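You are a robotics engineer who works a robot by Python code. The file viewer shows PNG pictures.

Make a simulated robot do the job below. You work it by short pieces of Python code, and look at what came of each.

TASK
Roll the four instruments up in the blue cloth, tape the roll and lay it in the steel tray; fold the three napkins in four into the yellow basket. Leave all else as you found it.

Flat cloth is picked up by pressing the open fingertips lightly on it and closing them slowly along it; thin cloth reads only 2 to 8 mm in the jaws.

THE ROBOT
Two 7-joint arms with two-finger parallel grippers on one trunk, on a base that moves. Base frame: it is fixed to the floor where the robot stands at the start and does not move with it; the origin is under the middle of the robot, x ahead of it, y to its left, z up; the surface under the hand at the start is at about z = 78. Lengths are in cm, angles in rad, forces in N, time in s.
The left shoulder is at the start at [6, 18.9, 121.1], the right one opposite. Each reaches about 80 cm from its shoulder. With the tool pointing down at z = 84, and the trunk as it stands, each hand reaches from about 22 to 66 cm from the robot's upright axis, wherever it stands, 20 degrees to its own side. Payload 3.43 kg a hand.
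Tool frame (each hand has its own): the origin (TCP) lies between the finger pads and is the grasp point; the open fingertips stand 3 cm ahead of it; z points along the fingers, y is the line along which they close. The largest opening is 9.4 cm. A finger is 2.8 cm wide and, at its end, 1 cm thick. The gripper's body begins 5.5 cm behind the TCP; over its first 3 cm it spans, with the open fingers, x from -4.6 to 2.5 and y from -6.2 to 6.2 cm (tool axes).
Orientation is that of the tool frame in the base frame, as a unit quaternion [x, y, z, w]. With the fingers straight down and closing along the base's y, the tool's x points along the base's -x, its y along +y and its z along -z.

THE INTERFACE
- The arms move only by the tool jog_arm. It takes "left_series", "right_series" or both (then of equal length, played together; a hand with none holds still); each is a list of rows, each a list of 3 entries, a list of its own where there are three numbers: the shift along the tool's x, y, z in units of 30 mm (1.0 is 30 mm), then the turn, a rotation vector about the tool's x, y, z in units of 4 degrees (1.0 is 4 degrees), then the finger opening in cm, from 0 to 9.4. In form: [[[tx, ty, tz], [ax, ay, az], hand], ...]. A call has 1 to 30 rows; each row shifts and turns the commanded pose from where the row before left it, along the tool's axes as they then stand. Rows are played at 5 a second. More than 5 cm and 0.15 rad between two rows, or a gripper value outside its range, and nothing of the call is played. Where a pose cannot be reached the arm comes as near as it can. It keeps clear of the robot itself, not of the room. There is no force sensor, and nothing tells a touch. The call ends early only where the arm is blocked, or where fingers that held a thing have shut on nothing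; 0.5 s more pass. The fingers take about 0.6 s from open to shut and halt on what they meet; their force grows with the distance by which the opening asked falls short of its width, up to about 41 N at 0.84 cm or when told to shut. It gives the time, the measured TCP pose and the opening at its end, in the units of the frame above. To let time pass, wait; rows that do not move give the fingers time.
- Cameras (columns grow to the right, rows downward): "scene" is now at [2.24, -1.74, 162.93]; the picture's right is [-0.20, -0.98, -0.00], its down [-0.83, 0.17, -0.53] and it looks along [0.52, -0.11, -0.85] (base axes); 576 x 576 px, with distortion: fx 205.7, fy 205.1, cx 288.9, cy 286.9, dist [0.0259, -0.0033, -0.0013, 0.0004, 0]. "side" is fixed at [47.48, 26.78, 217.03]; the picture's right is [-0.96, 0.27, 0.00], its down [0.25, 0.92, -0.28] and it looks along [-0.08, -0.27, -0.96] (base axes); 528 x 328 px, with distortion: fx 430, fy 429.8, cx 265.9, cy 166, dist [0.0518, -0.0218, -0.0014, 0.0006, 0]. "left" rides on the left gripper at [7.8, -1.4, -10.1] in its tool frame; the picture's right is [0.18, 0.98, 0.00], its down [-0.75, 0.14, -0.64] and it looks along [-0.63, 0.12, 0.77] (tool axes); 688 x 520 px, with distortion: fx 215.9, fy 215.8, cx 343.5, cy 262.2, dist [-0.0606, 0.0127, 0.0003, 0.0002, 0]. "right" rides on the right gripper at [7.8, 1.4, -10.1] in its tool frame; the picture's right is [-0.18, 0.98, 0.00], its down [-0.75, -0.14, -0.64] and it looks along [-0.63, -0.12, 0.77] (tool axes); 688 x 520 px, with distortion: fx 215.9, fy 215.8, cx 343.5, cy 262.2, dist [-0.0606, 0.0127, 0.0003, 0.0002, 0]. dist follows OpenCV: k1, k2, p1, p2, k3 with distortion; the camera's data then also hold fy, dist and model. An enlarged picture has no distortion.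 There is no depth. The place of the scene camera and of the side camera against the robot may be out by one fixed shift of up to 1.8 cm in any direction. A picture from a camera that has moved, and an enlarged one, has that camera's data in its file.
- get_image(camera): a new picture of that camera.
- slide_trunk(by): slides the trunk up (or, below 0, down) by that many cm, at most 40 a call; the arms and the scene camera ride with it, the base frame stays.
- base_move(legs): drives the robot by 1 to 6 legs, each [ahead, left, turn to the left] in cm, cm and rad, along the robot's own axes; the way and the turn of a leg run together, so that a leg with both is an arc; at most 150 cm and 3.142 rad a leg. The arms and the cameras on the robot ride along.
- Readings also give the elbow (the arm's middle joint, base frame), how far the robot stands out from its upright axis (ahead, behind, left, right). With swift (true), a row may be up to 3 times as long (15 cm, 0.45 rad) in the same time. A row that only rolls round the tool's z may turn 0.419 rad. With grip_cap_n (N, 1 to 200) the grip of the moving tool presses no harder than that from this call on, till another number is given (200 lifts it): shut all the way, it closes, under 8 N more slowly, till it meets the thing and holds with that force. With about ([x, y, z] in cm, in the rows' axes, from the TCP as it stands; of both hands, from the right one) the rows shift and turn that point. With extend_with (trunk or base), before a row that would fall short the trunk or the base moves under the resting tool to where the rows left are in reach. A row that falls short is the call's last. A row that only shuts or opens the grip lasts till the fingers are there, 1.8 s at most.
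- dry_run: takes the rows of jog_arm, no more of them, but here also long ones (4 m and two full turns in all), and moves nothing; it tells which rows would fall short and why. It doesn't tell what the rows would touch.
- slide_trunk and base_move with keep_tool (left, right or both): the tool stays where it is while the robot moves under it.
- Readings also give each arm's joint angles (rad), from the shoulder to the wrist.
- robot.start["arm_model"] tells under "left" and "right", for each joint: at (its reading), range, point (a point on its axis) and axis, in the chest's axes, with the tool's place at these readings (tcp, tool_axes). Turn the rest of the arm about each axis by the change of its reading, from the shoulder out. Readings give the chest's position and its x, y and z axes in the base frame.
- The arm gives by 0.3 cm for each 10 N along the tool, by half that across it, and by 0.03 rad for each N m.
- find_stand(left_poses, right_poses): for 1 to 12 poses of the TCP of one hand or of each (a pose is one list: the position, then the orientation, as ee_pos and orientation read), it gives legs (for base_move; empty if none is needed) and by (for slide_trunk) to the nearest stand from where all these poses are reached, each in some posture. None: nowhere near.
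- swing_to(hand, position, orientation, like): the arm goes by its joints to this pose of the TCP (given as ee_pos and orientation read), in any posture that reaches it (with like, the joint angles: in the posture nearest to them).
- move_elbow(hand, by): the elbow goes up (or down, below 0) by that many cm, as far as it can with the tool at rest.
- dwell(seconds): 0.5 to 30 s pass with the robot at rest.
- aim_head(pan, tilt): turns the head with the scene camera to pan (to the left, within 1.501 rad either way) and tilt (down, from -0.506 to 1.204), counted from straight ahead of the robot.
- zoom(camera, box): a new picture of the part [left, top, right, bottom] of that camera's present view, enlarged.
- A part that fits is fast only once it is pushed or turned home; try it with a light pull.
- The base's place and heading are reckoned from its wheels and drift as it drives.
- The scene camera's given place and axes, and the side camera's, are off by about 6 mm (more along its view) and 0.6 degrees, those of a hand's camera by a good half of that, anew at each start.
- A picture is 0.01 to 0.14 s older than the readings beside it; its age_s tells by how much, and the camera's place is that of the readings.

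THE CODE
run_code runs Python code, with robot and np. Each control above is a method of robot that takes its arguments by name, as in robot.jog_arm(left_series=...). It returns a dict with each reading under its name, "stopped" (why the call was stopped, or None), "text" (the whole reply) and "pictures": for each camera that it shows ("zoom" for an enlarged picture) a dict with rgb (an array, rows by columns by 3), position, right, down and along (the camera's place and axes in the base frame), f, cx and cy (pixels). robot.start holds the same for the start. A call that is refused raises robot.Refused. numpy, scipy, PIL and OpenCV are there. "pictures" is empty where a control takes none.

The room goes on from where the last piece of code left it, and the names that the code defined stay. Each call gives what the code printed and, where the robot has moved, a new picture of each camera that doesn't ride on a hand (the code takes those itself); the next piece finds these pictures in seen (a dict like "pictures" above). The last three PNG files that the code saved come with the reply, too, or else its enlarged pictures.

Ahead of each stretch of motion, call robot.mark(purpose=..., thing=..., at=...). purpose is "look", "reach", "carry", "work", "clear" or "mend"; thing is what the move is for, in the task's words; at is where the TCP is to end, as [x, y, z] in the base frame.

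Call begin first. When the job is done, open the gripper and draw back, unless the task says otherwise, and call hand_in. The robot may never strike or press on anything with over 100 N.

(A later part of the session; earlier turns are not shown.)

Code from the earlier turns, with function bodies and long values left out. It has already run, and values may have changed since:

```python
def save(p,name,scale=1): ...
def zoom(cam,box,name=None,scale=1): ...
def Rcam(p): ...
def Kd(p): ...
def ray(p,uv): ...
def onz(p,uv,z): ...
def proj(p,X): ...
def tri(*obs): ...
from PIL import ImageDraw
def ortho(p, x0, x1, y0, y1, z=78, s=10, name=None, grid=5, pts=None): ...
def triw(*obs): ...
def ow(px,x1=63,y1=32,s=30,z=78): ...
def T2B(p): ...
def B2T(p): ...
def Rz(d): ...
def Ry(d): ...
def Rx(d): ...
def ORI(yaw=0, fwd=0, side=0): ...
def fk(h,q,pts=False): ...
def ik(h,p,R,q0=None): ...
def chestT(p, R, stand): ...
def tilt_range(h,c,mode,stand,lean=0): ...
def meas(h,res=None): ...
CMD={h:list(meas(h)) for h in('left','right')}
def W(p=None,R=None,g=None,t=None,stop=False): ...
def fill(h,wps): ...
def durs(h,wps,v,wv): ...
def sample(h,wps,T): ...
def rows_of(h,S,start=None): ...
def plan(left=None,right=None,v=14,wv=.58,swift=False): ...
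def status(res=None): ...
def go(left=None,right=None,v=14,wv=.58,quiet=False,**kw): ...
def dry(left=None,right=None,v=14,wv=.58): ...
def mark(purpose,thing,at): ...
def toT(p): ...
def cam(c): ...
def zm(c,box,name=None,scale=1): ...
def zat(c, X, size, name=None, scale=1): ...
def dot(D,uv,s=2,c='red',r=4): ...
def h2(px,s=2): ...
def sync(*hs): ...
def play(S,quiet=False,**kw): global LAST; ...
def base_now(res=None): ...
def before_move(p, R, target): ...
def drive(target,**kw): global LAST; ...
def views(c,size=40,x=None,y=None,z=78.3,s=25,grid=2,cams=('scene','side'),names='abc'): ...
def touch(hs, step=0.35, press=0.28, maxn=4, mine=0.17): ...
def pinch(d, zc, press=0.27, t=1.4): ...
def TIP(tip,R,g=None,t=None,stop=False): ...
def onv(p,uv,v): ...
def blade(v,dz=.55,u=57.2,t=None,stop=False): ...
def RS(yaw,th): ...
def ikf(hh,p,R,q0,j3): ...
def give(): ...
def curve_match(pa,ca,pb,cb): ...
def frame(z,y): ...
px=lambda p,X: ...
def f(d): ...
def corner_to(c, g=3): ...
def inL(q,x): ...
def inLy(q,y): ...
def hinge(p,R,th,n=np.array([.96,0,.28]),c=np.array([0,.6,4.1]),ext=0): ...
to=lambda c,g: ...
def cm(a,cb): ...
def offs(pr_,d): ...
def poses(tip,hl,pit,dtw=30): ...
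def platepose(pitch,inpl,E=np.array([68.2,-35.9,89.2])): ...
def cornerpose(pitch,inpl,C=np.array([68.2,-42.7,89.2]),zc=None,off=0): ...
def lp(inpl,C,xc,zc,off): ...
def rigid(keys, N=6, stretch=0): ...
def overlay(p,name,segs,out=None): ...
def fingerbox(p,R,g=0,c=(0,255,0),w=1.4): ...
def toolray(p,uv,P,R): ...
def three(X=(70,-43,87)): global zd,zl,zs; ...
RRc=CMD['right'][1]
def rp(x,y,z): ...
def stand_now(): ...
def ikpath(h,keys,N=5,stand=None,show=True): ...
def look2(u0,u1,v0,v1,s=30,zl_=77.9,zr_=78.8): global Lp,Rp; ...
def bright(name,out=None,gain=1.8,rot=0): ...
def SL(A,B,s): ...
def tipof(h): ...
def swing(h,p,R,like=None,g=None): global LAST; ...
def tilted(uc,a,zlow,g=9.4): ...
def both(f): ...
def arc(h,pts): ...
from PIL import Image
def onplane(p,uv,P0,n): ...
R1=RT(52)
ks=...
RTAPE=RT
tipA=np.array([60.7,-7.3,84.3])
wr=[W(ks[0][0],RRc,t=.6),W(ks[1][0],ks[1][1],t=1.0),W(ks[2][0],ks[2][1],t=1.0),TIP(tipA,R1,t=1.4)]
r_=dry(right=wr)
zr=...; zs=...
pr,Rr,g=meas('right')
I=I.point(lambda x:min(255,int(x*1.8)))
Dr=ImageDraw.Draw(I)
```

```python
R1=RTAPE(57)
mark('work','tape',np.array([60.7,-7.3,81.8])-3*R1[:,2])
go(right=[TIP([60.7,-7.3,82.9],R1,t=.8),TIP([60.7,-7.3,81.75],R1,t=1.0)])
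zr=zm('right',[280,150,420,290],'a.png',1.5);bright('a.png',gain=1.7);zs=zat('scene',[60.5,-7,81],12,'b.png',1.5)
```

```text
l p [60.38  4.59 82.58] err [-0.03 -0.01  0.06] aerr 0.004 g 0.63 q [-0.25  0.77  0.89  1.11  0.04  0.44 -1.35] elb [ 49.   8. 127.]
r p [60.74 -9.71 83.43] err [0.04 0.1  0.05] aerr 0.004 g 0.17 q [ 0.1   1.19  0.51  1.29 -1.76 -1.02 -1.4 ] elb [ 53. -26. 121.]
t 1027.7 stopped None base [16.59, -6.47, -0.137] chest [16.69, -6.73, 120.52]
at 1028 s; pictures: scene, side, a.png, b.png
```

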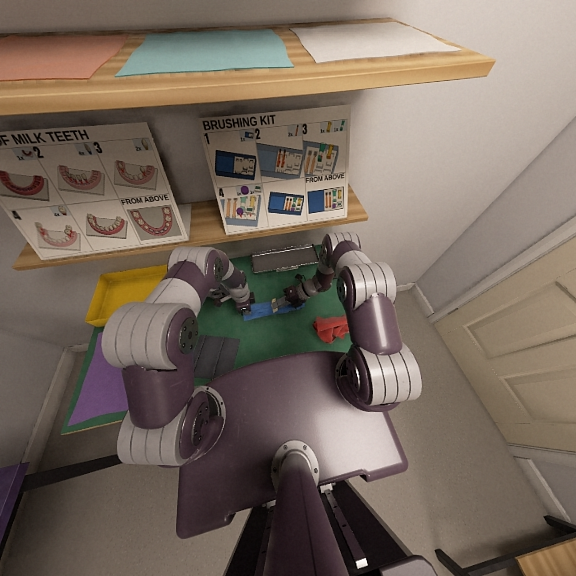

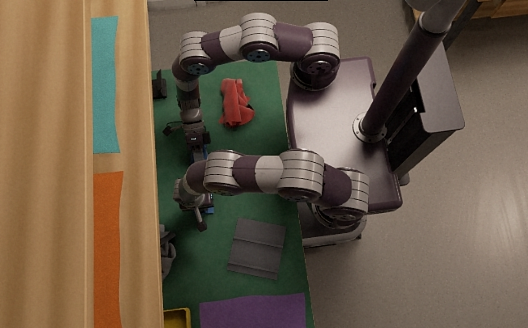

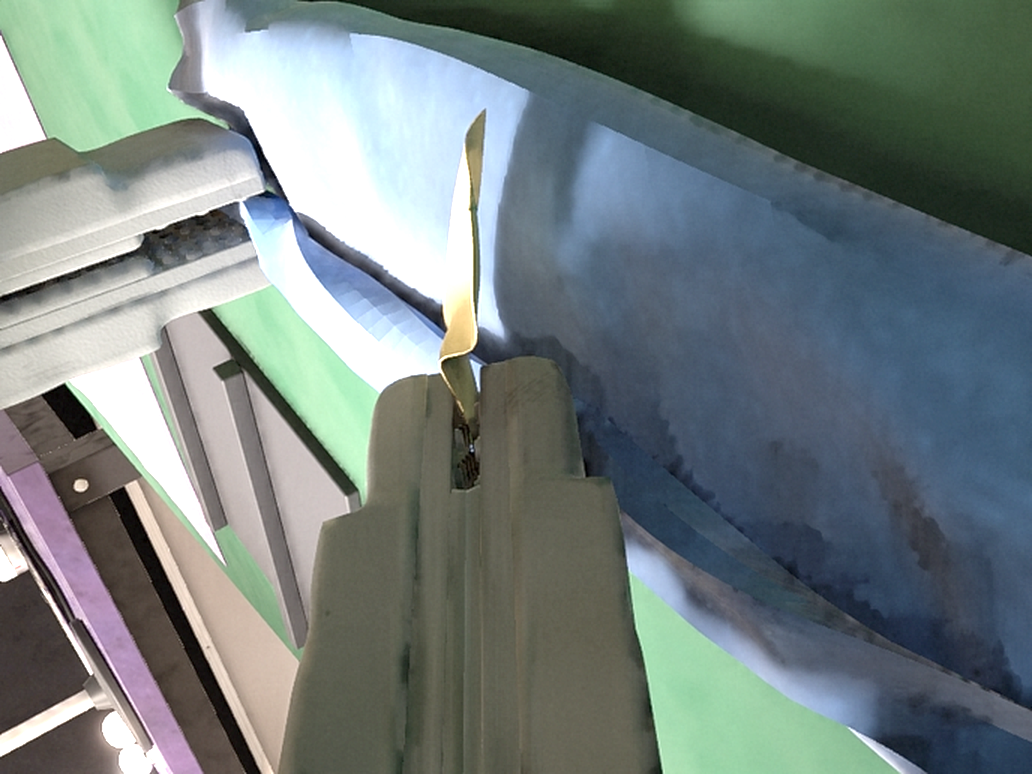

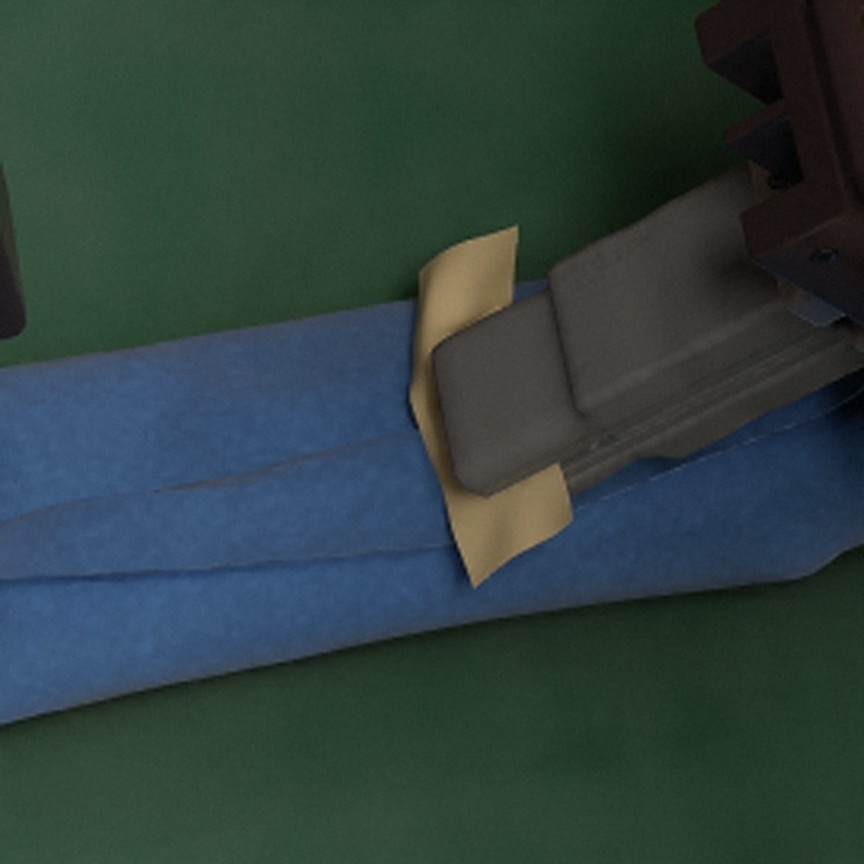

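```python
RLp=ORI(-90,0,-25)
tipP=np.array([60.3,-8.3,80.6])
wl=[W(g=1.7,t=.6),TIP([60.3,4.6,81.6],ORI(-90,-2),t=.6),TIP([60.3,2.5,85],ORI(-90,0,-8),3.5,t=.6),TIP(tipP-4.6*RLp[:,2],RLp,3.5,t=1.2)]
wr=[TIP([60.65,-7.3,81.4],R1,t=.6),W(t=.6),W(t=.6),W(t=1.2)]
mark('work','tape',tipP-3*RLp[:,2])
r_=dry(left=wl,right=wr)
if 'every row' in r_['text']:
    go(left=wl,right=wr)
    zl=zm('left',[260,130,440,290],'a.png',1.5);zr=zm('right',[260,130,420,290],'b.png',1.5);bright('b.png',gain=1.5);zs=zat('scene',[60.5,-6,81],20,'c.png',1.5)
```

```text
15 rows; every row is in reach
l p [60.26 -5.07 87.55] err [-0.04  0.02  0.06] aerr 0.006 g 3.46 q [-0.29  0.52  1.18  0.97  0.94  0.52 -2.12] elb [ 45.   8. 129.]
r p [60.69 -9.74 83.2 ] err [0.04 0.08 0.17] aerr 0.007 g 0.17 q [ 0.1   1.21  0.5   1.28 -1.76 -1.02 -1.4 ] elb [ 53. -26. 121.]
t 1031.1 stopped None base [16.59, -6.47, -0.137] chest [16.61, -6.7, 120.54]
at 1031 s; pictures: scene, side, a.png, b.png, c.png
```

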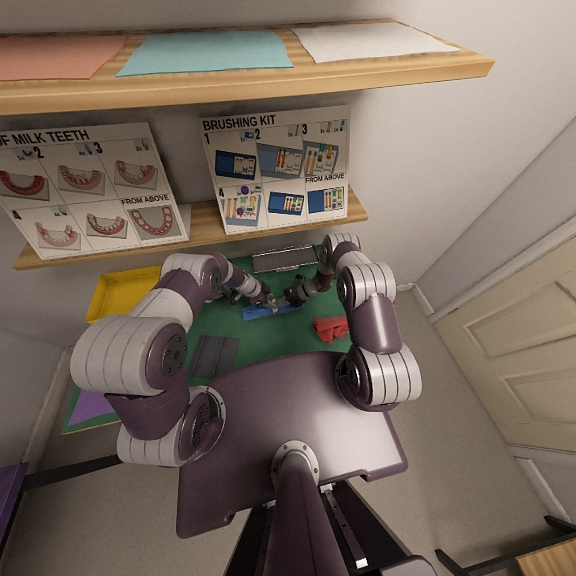

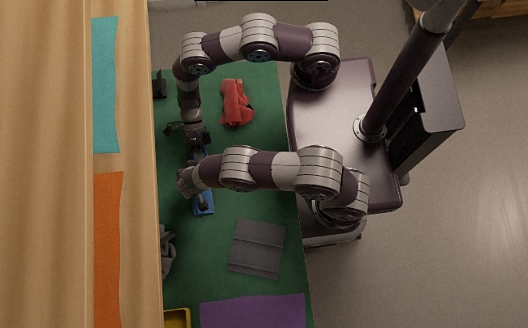

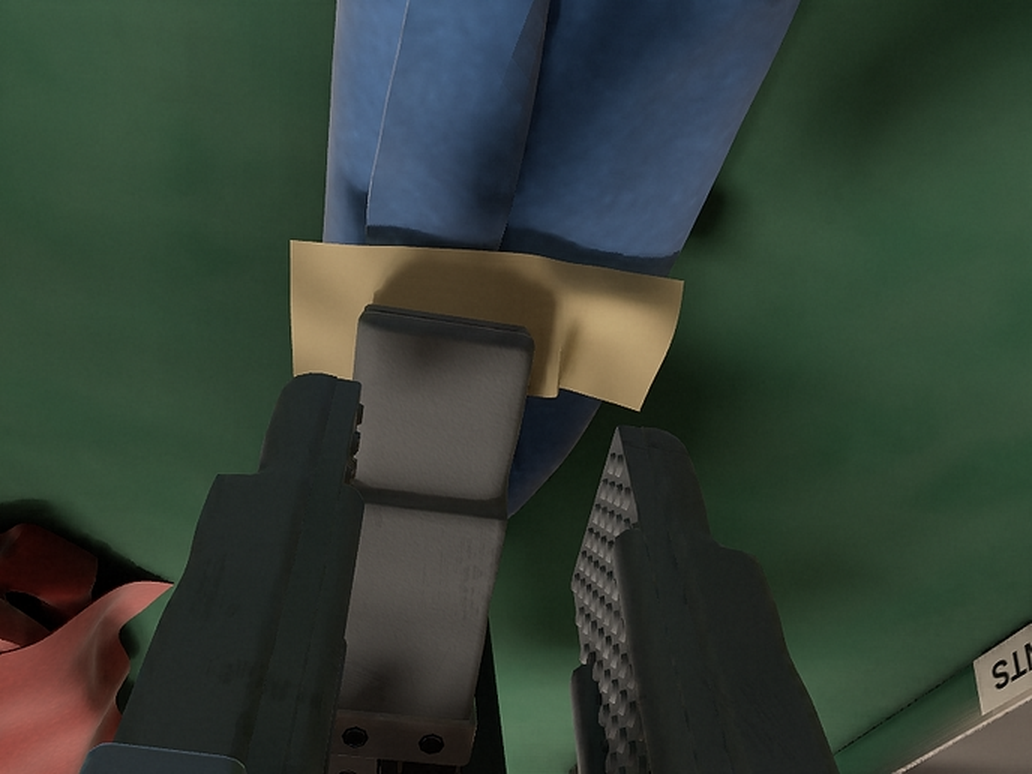

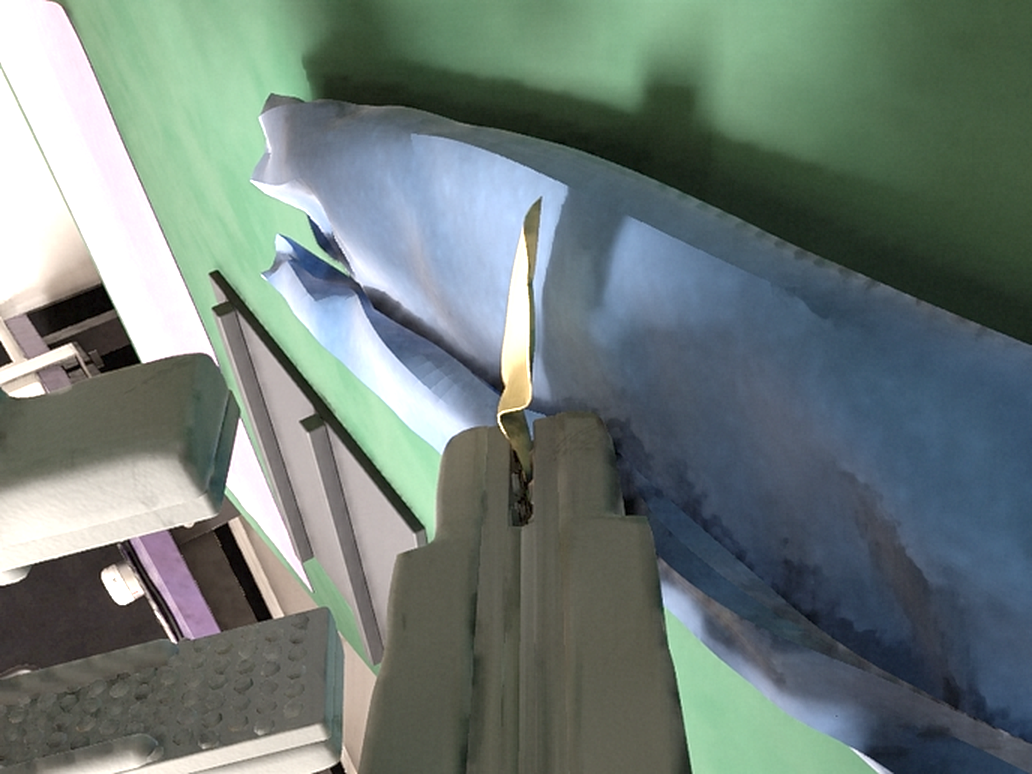

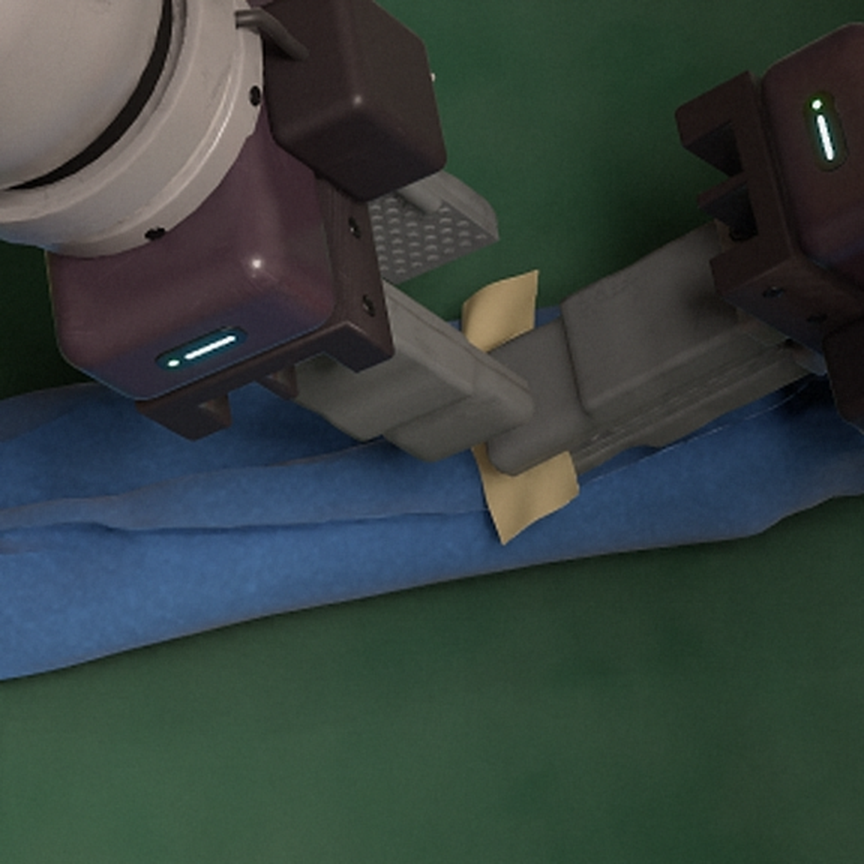

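```python
pr,Rr,g=meas('right');pl,Rl,gl=meas('left')
Pn=pr+Rr@[-1.33,-.25,3];Pf=pr+Rr@[1.33,-.25,3];print(Pn.round(2),Pf.round(2))
a=ray(zl,h2((368,306),1.5))[0];b=ray(zl,h2((531,331),1.5))[0];o=zl['position']
for dz in(-.9,-.6,-.3):
    A=o+a*(Pn[2]+dz-o[2])/a[2];B=o+b*(Pf[2]+dz-o[2])/b[2];print(dz,(A-Pn).round(2),(B-Pf).round(2),np.linalg.norm(A-B).round(2))
for n,q,z in[('tape near free',(290,240),80.3),('tape far free',(684,282),80.3),('tape far back',(640,410),81.4),('hem edge',(367,235),80.5),('fold',(505,240),80.2),('near side',(324,235),79.3),('far side',(680,255),79.3)]:
    print(n,onz(zl,h2(q,1.5),z).round(2))
print('own finger',[(px(zl,pl+Rl@[1.3,sg*(gl/2+.18),3])*.75).round() for sg in(1,-1)])
```

```text
[59.37 -7.08 81.79] [62.03 -7.08 81.8 ]
-0.9 [-1.26 -0.36 -0.9 ] [-1.05 -0.26 -0.9 ] 2.87
-0.6 [-1.24 -0.03 -0.6 ] [-1.1   0.06 -0.6 ] 2.8
-0.3 [-1.23  0.29 -0.3 ] [-1.15  0.38 -0.3 ] 2.74
tape near free [56.68 -6.85 80.3 ]
tape far free [63.38 -6.19 80.3 ]
tape far back [63.28 -8.33 81.4 ]
hem edge [57.97 -6.25 80.5 ]
fold [60.23 -6.1  80.2 ]
near side [57.13 -7.57 79.3 ]
far side [63.44 -6.54 79.3 ]
own finger [array([632., 422.]), array([367., 376.])]
at 1031 s; pictures: none, as the robot has not moved
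```

```python
tipP=np.array([59.87,-8.25,80.9])
go(left=[TIP(tipP-2.6*RLp[:,2],RLp,3.15,t=.8)],right=[TIP([60.65,-7.3,81.5],R1,t=.8)],quiet=True)
zl=zm('left',[260,130,440,290],'a.png',1.2)
go(left=[TIP(tipP,RLp,t=1.4),W(t=.2)])
zl=zm('left',[260,130,440,290],'b.png',1.5);zr=zm('right',[260,130,420,290],'c.png',1.5);bright('c.png',gain=1.6)
```

```text
l p [59.87 -6.76 84.31] err [-0.    0.23  0.69] aerr 0.006 g 3.17 q [-0.33  0.65  1.18  0.87  0.98  0.5  -2.13] elb [ 46.   7. 126.]
r p [60.69 -9.85 83.21] err [ 0.04 -0.04  0.08] aerr 0.008 g 0.17 q [ 0.1   1.21  0.5   1.28 -1.76 -1.02 -1.4 ] elb [ 53. -26. 121.]
t 1033.9 stopped None base [16.59, -6.47, -0.137] chest [16.5, -6.64, 120.55]
at 1034 s; pictures: scene, side, a.png, b.png, c.png
```

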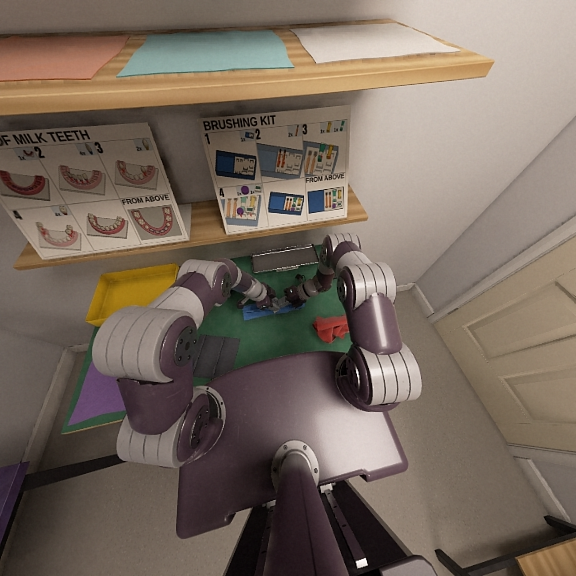

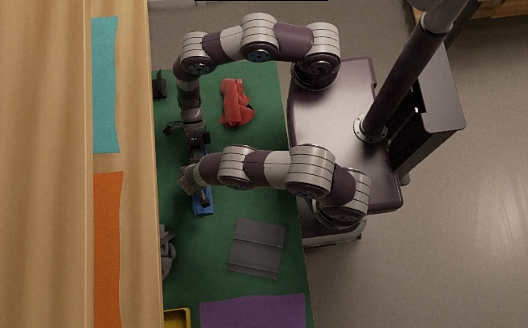

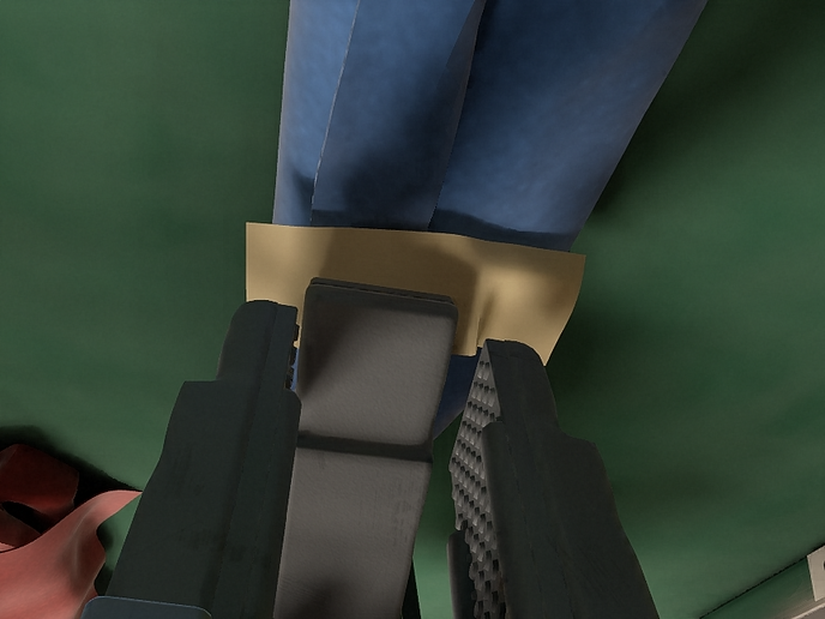

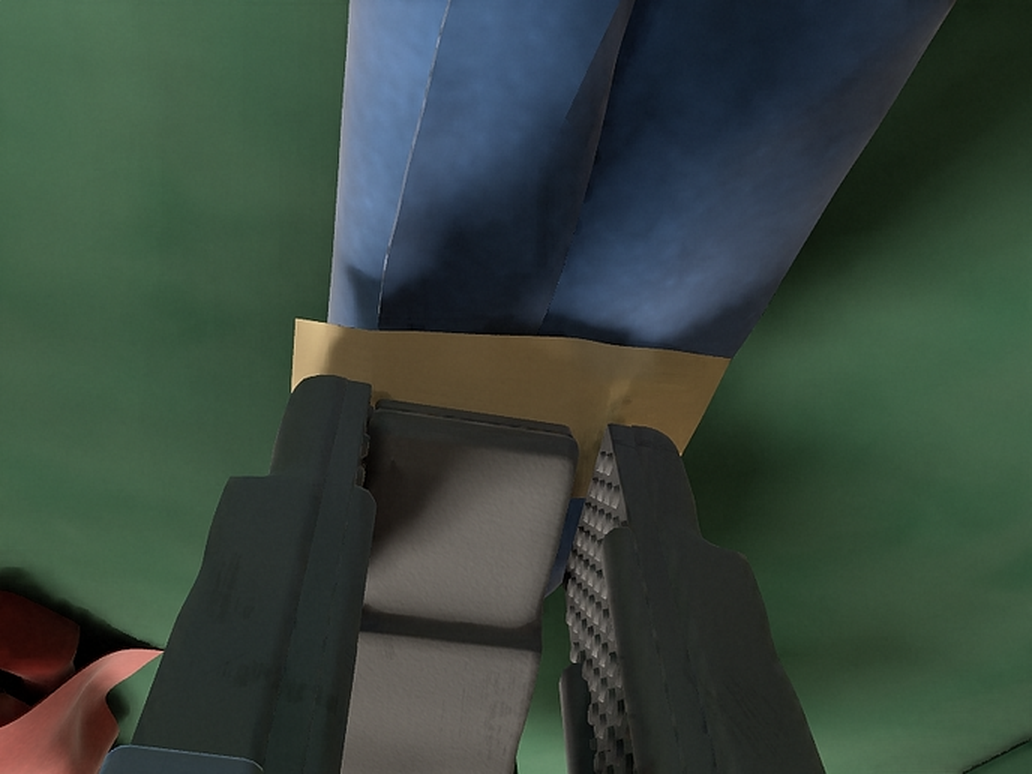

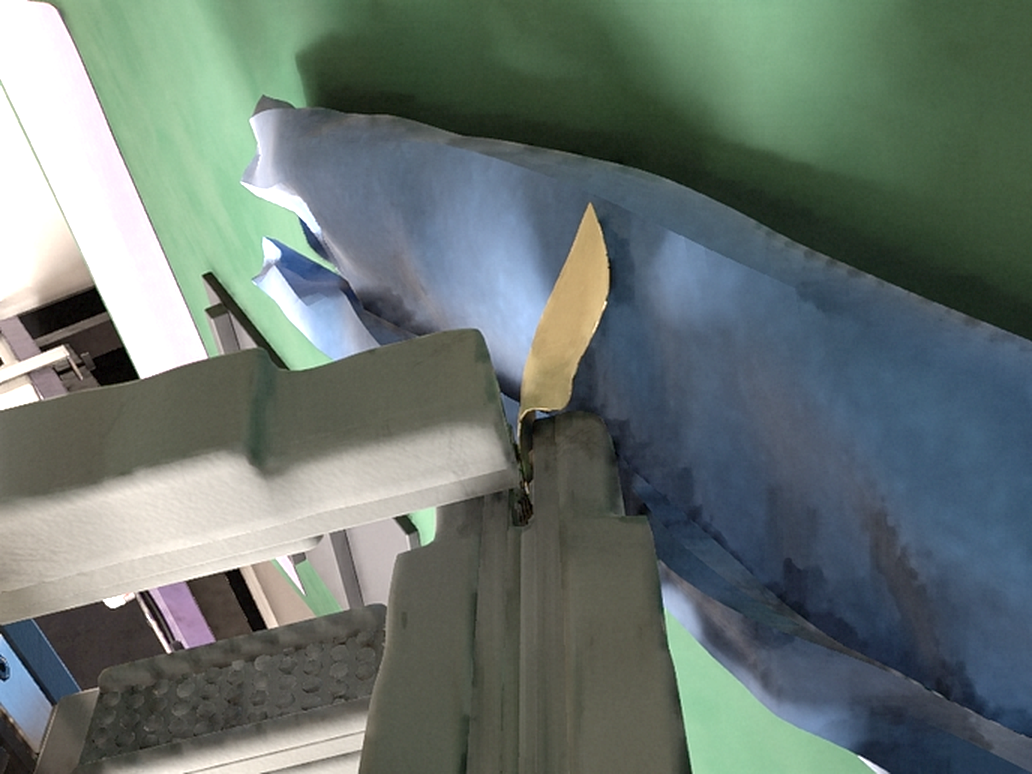

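```python
tipP=np.array([59.72,-8.0,81.9])
go(left=[TIP(tipP,RLp,t=.4,stop=True),W(g=4.4,t=.6),TIP(tipP-[0,0,.7],RLp,t=.6)],quiet=True)
for z in (80.85,80.55):
    e=meas('left')[0]-CMD['left'][0];print(e.round(2))
    if e[2]>.2:break
    go(left=[TIP([tipP[0],tipP[1],z],RLp,t=.6)],quiet=True)
status()
zl=zm('left',[260,130,440,290],'b.png',1.5);zr=zm('right',[260,130,420,290],'c.png',1.5);bright('c.png',gain=1.6);zs=zat('scene',[60.5,-7,81],12,'a.png',1.5)
```

```text
[-0.09 -0.05  0.07]
[-0.04 -0.05  0.1 ]
l p [59.63 -6.75 83.37] err [-0.09 -0.02  0.1 ] aerr 0.005 g 4.36 q [-0.34  0.67  1.2   0.85  1.    0.49 -2.15] elb [ 46.   7. 125.]
r p [60.72 -9.78 83.22] err [0.07 0.04 0.09] aerr 0.006 g 0.17 q [ 0.1   1.2   0.5   1.28 -1.76 -1.02 -1.4 ] elb [ 53. -26. 121.]
t 1037.7 stopped None base [16.59, -6.47, -0.137] chest [16.65, -6.74, 120.52]
at 1038 s; pictures: scene, side, b.png, c.png, a.png
```

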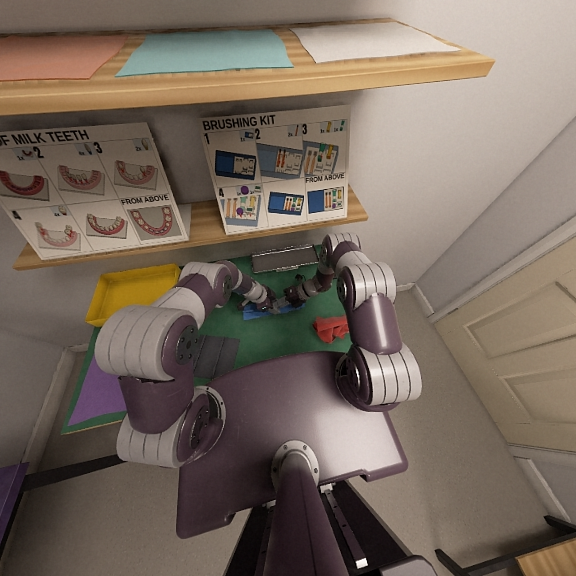

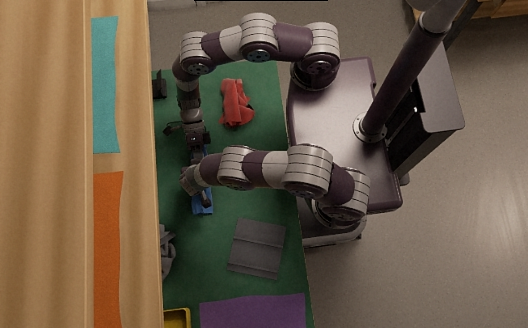

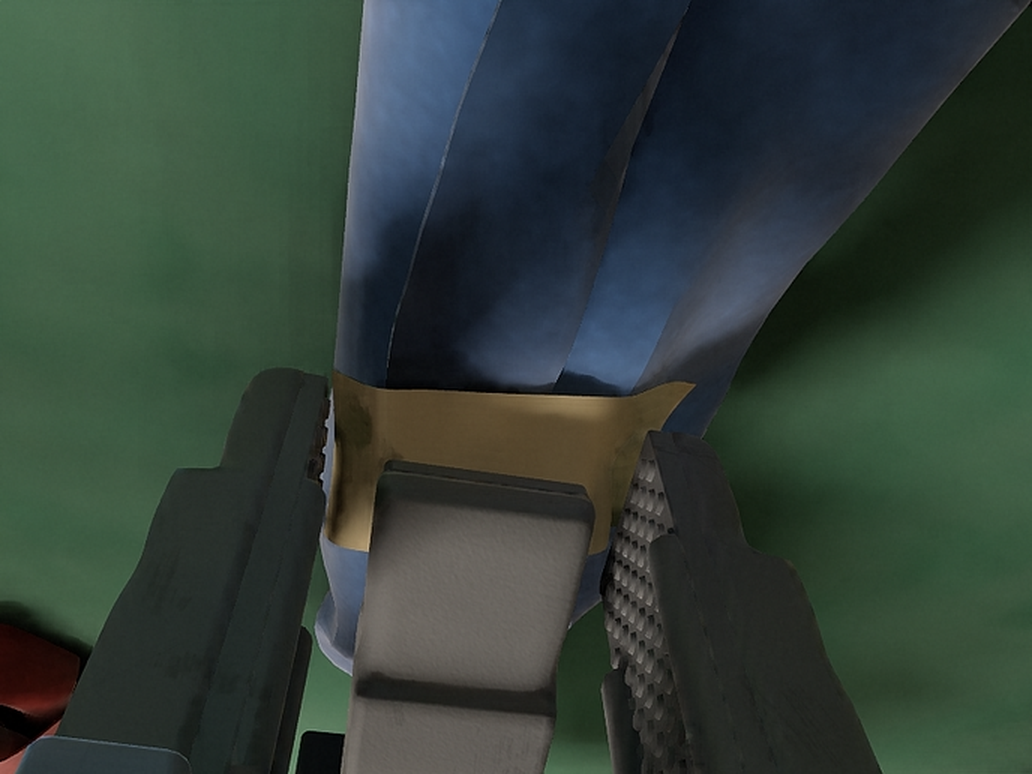

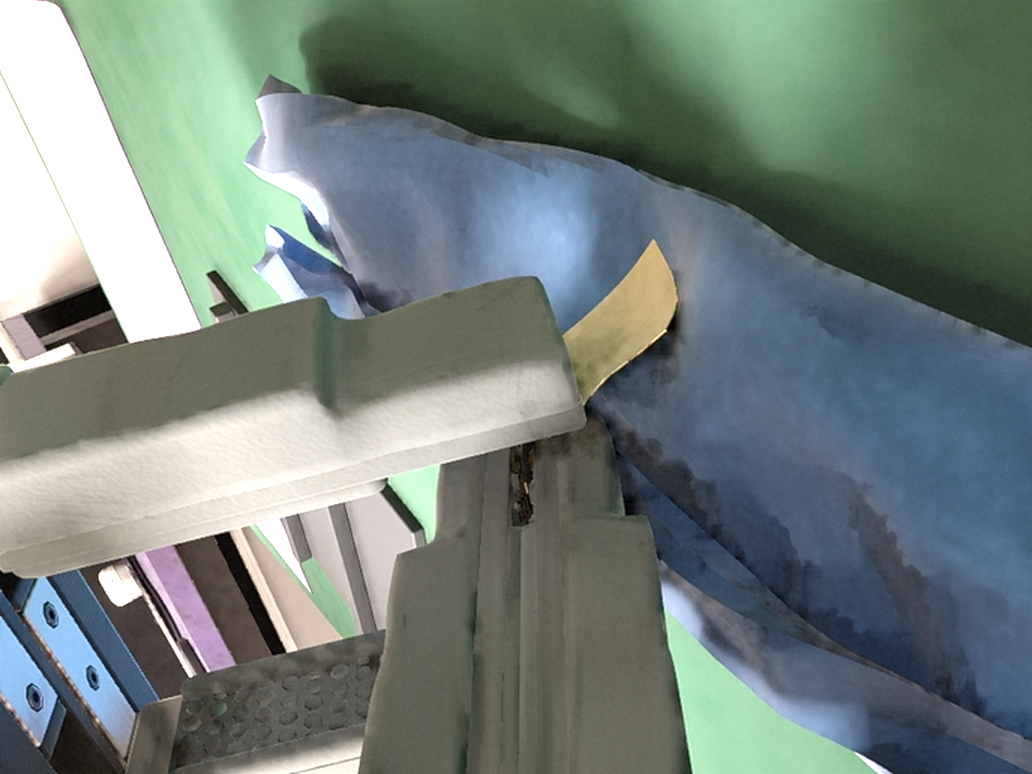

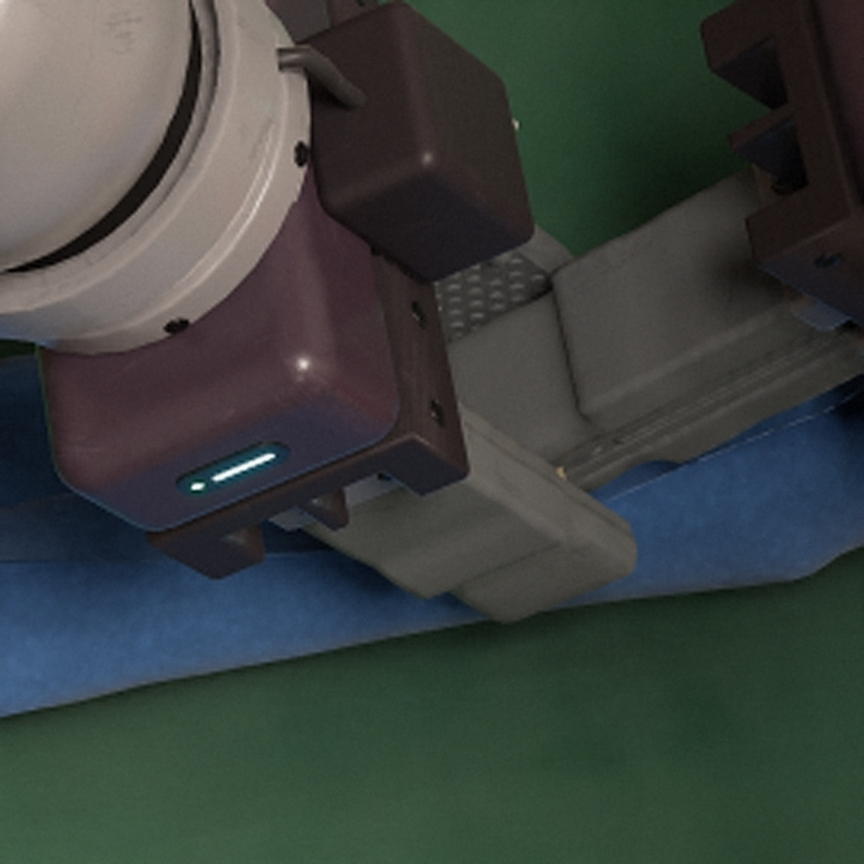

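```python
for z in (80.2,79.9,79.65):
    go(left=[TIP([59.72,-7.9,z],RLp,t=.6)],quiet=True)
    e=meas('left')[0]-CMD['left'][0];print(z,e.round(2),(meas('right')[0]-CMD['right'][0]).round(2))
    if e[2]>.19 or abs(e[0])>.25:break
zl=zm('left',[260,130,440,290],'b.png',1.5);zr=zm('right',[260,130,420,290],'c.png',1.5);bright('c.png',gain=1.6)
```

```text
80.2 [-0.02 -0.04  0.08] [0.08 0.04 0.09]
79.9 [-0.03 -0.08  0.1 ] [0.07 0.03 0.09]
79.65 [-0.06 -0.03  0.07] [0.08 0.03 0.09]
at 1040 s; pictures: scene, side, b.png, c.png
```

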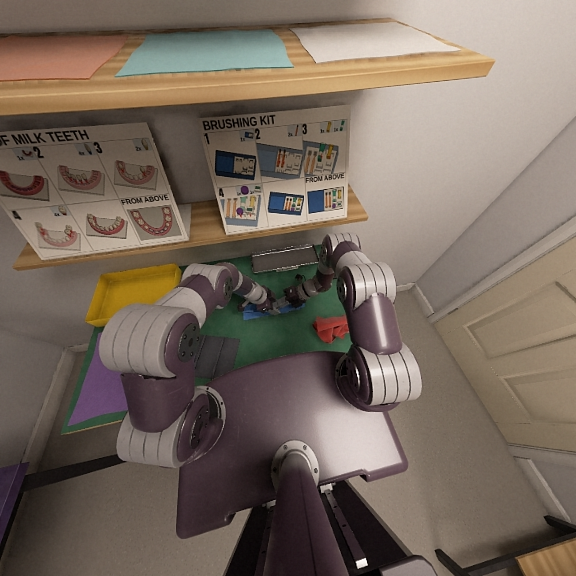

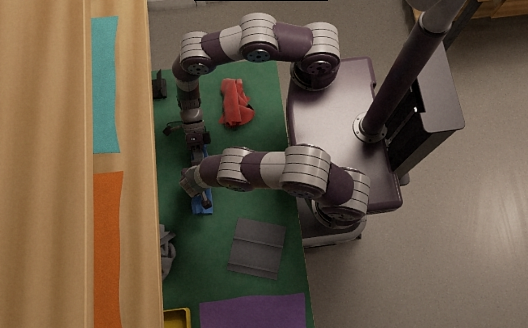

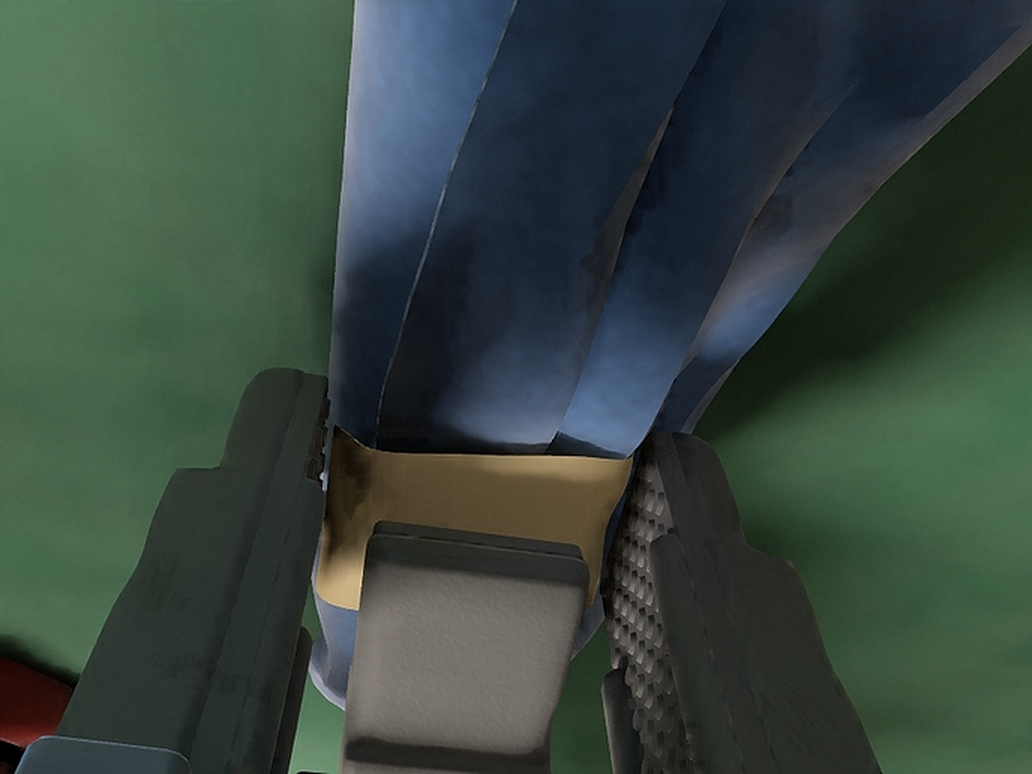

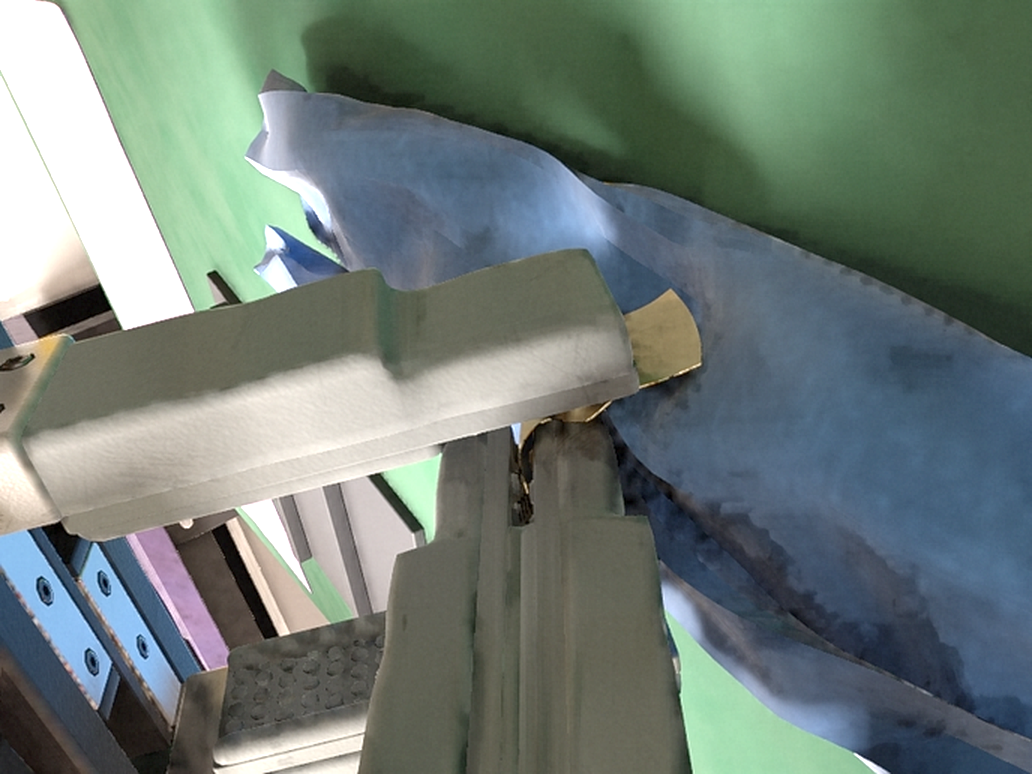

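```python
p0=CMD['right'][0].copy()
mark('clear','tape',p0+R1@[0,-.6,-3])
go(right=[W(p0+R1@[0,-.45,0],None,1.2,t=.8),W(t=.2)],quiet=True)
zl=zm('left',[260,130,440,290],'a.png',1.2)
go(right=[W(p0+R1@[0,-.25,-.9],t=1.0)])
zl=zm('left',[260,130,440,290],'b.png',1.5);zr=zm('right',[260,130,420,290],'c.png',1.5);bright('c.png',gain=1.6)
```

```text
l p [59.68 -6.66 82.45] err [-0.04 -0.03  0.08] aerr 0.005 g 4.36 q [-0.33  0.7   1.2   0.82  1.01  0.49 -2.16] elb [ 46.   7. 124.]
r p [ 60.63 -10.36  83.8 ] err [-0.02  0.08 -0.03] aerr 0.005 g 1.16 q [ 0.12  1.18  0.51  1.3  -1.78 -1.02 -1.4 ] elb [ 53. -27. 121.]
t 1042.6 stopped None base [16.59, -6.47, -0.137] chest [16.68, -6.74, 120.52]
at 1043 s; pictures: scene, side, a.png, b.png, c.png
```

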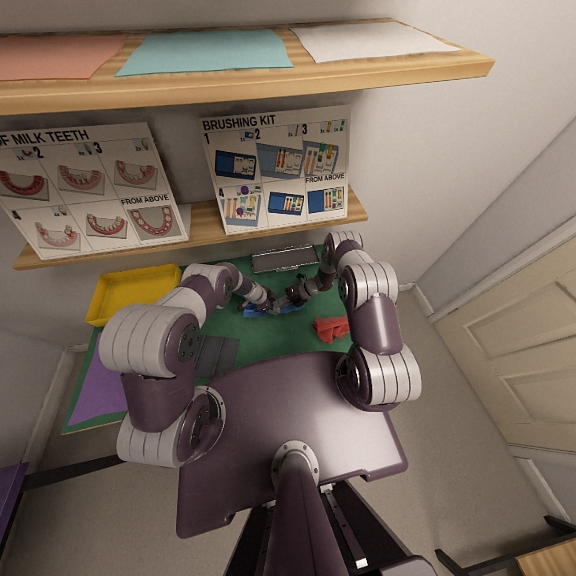

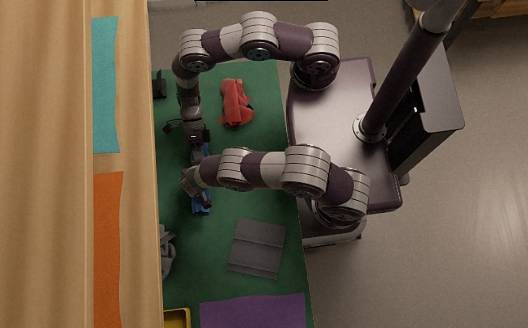

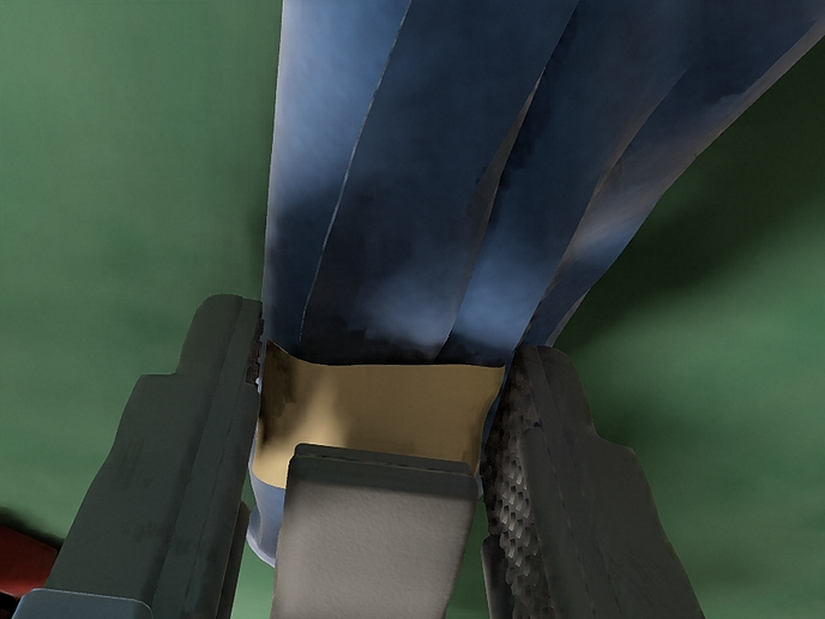

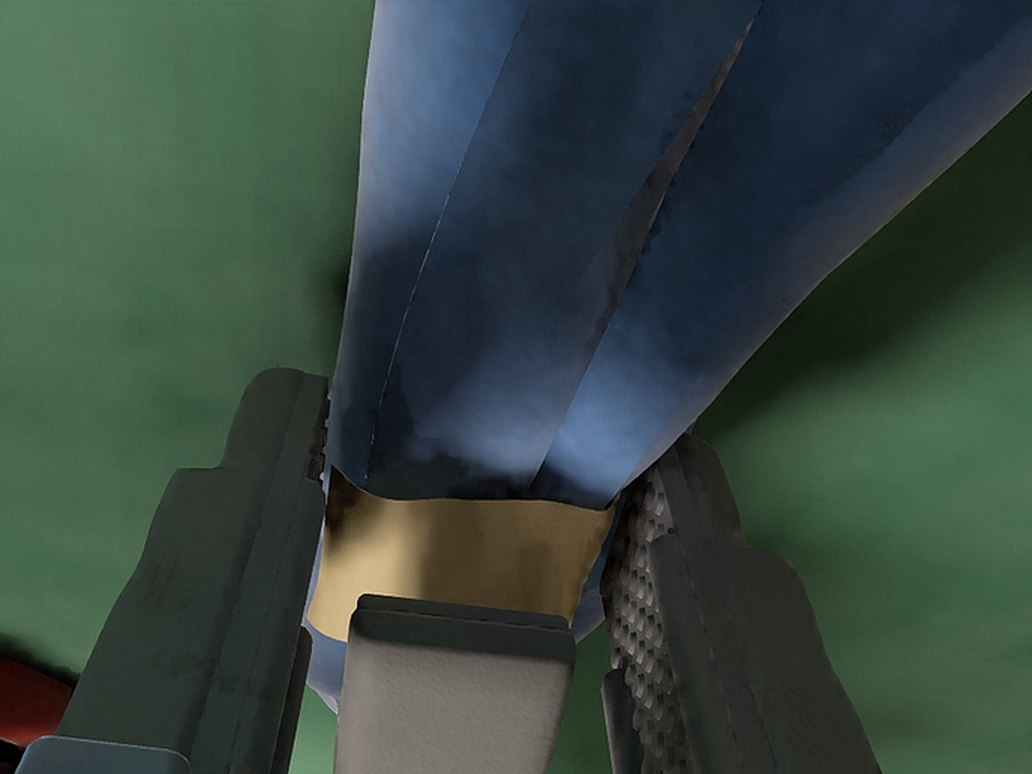

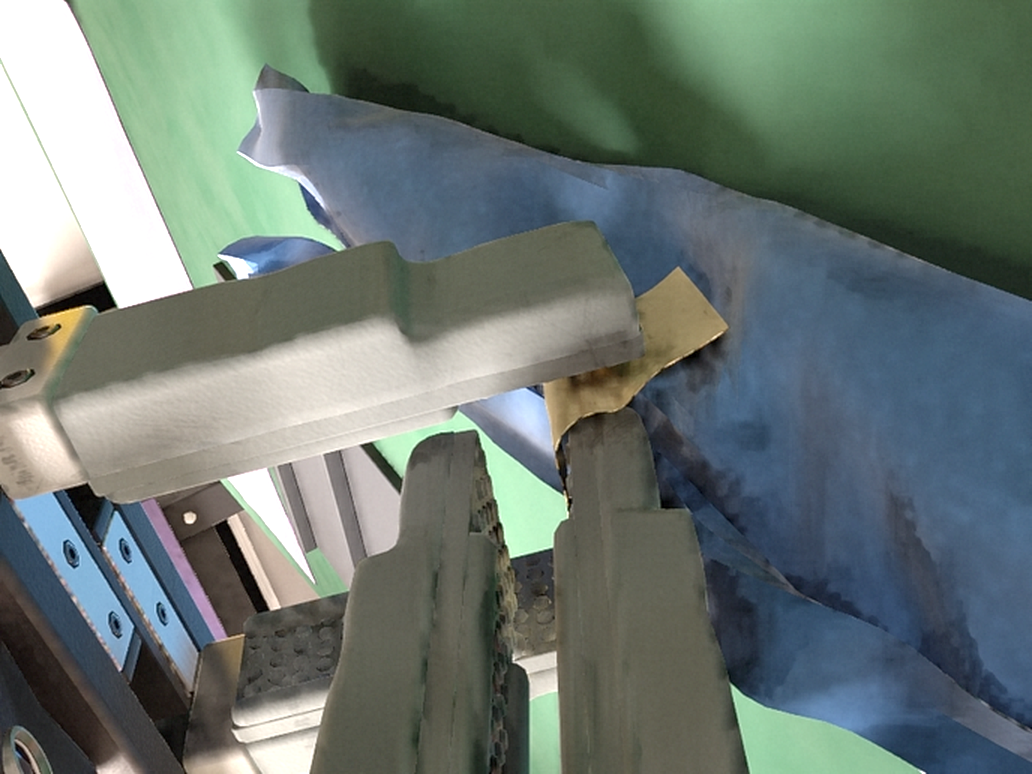

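```python
RLq=ORI(-90,0,-12)
mark('work','blue cloth roll',[59.8,-4.8,83.3])
go(left=[TIP([59.72,-7.3,80.4],RLp,4.9,t=.6),TIP([59.72,-4.8,82.6],ORI(-90,0,-18),4.9,t=.8),TIP([59.8,-4.9,82.3],RLq,0.5,t=.8,stop=True)],quiet=True)
zl=zm('left',[260,130,440,290],'a.png',1.2)
for z in (81.0,80.65,80.35,80.1):
    go(left=[TIP([59.8,-5.3,z],RLq,t=.6)],quiet=True)
    e=meas('left')[0]-CMD['left'][0];print(z,e.round(2),(meas('right')[0]-CMD['right'][0]).round(2))
    if e[2]>.19:break
zs=zat('scene',[60.5,-7,81],12,'b.png',1.5);zr=zm('right',[260,130,420,290],'c.png',1.5);bright('c.png',gain=1.6)
```

```text
81.0 [-0.09 -0.05  0.02] [-0.02  0.07 -0.02]
80.65 [-0.07 -0.02  0.05] [-0.02  0.07 -0.02]
80.35 [-0.07  0.03  0.07] [-0.01  0.07 -0.03]
80.1 [-0.11 -0.01  0.13] [-0.02  0.07 -0.02]
at 1049 s; pictures: scene, side, a.png, b.png, c.png
```

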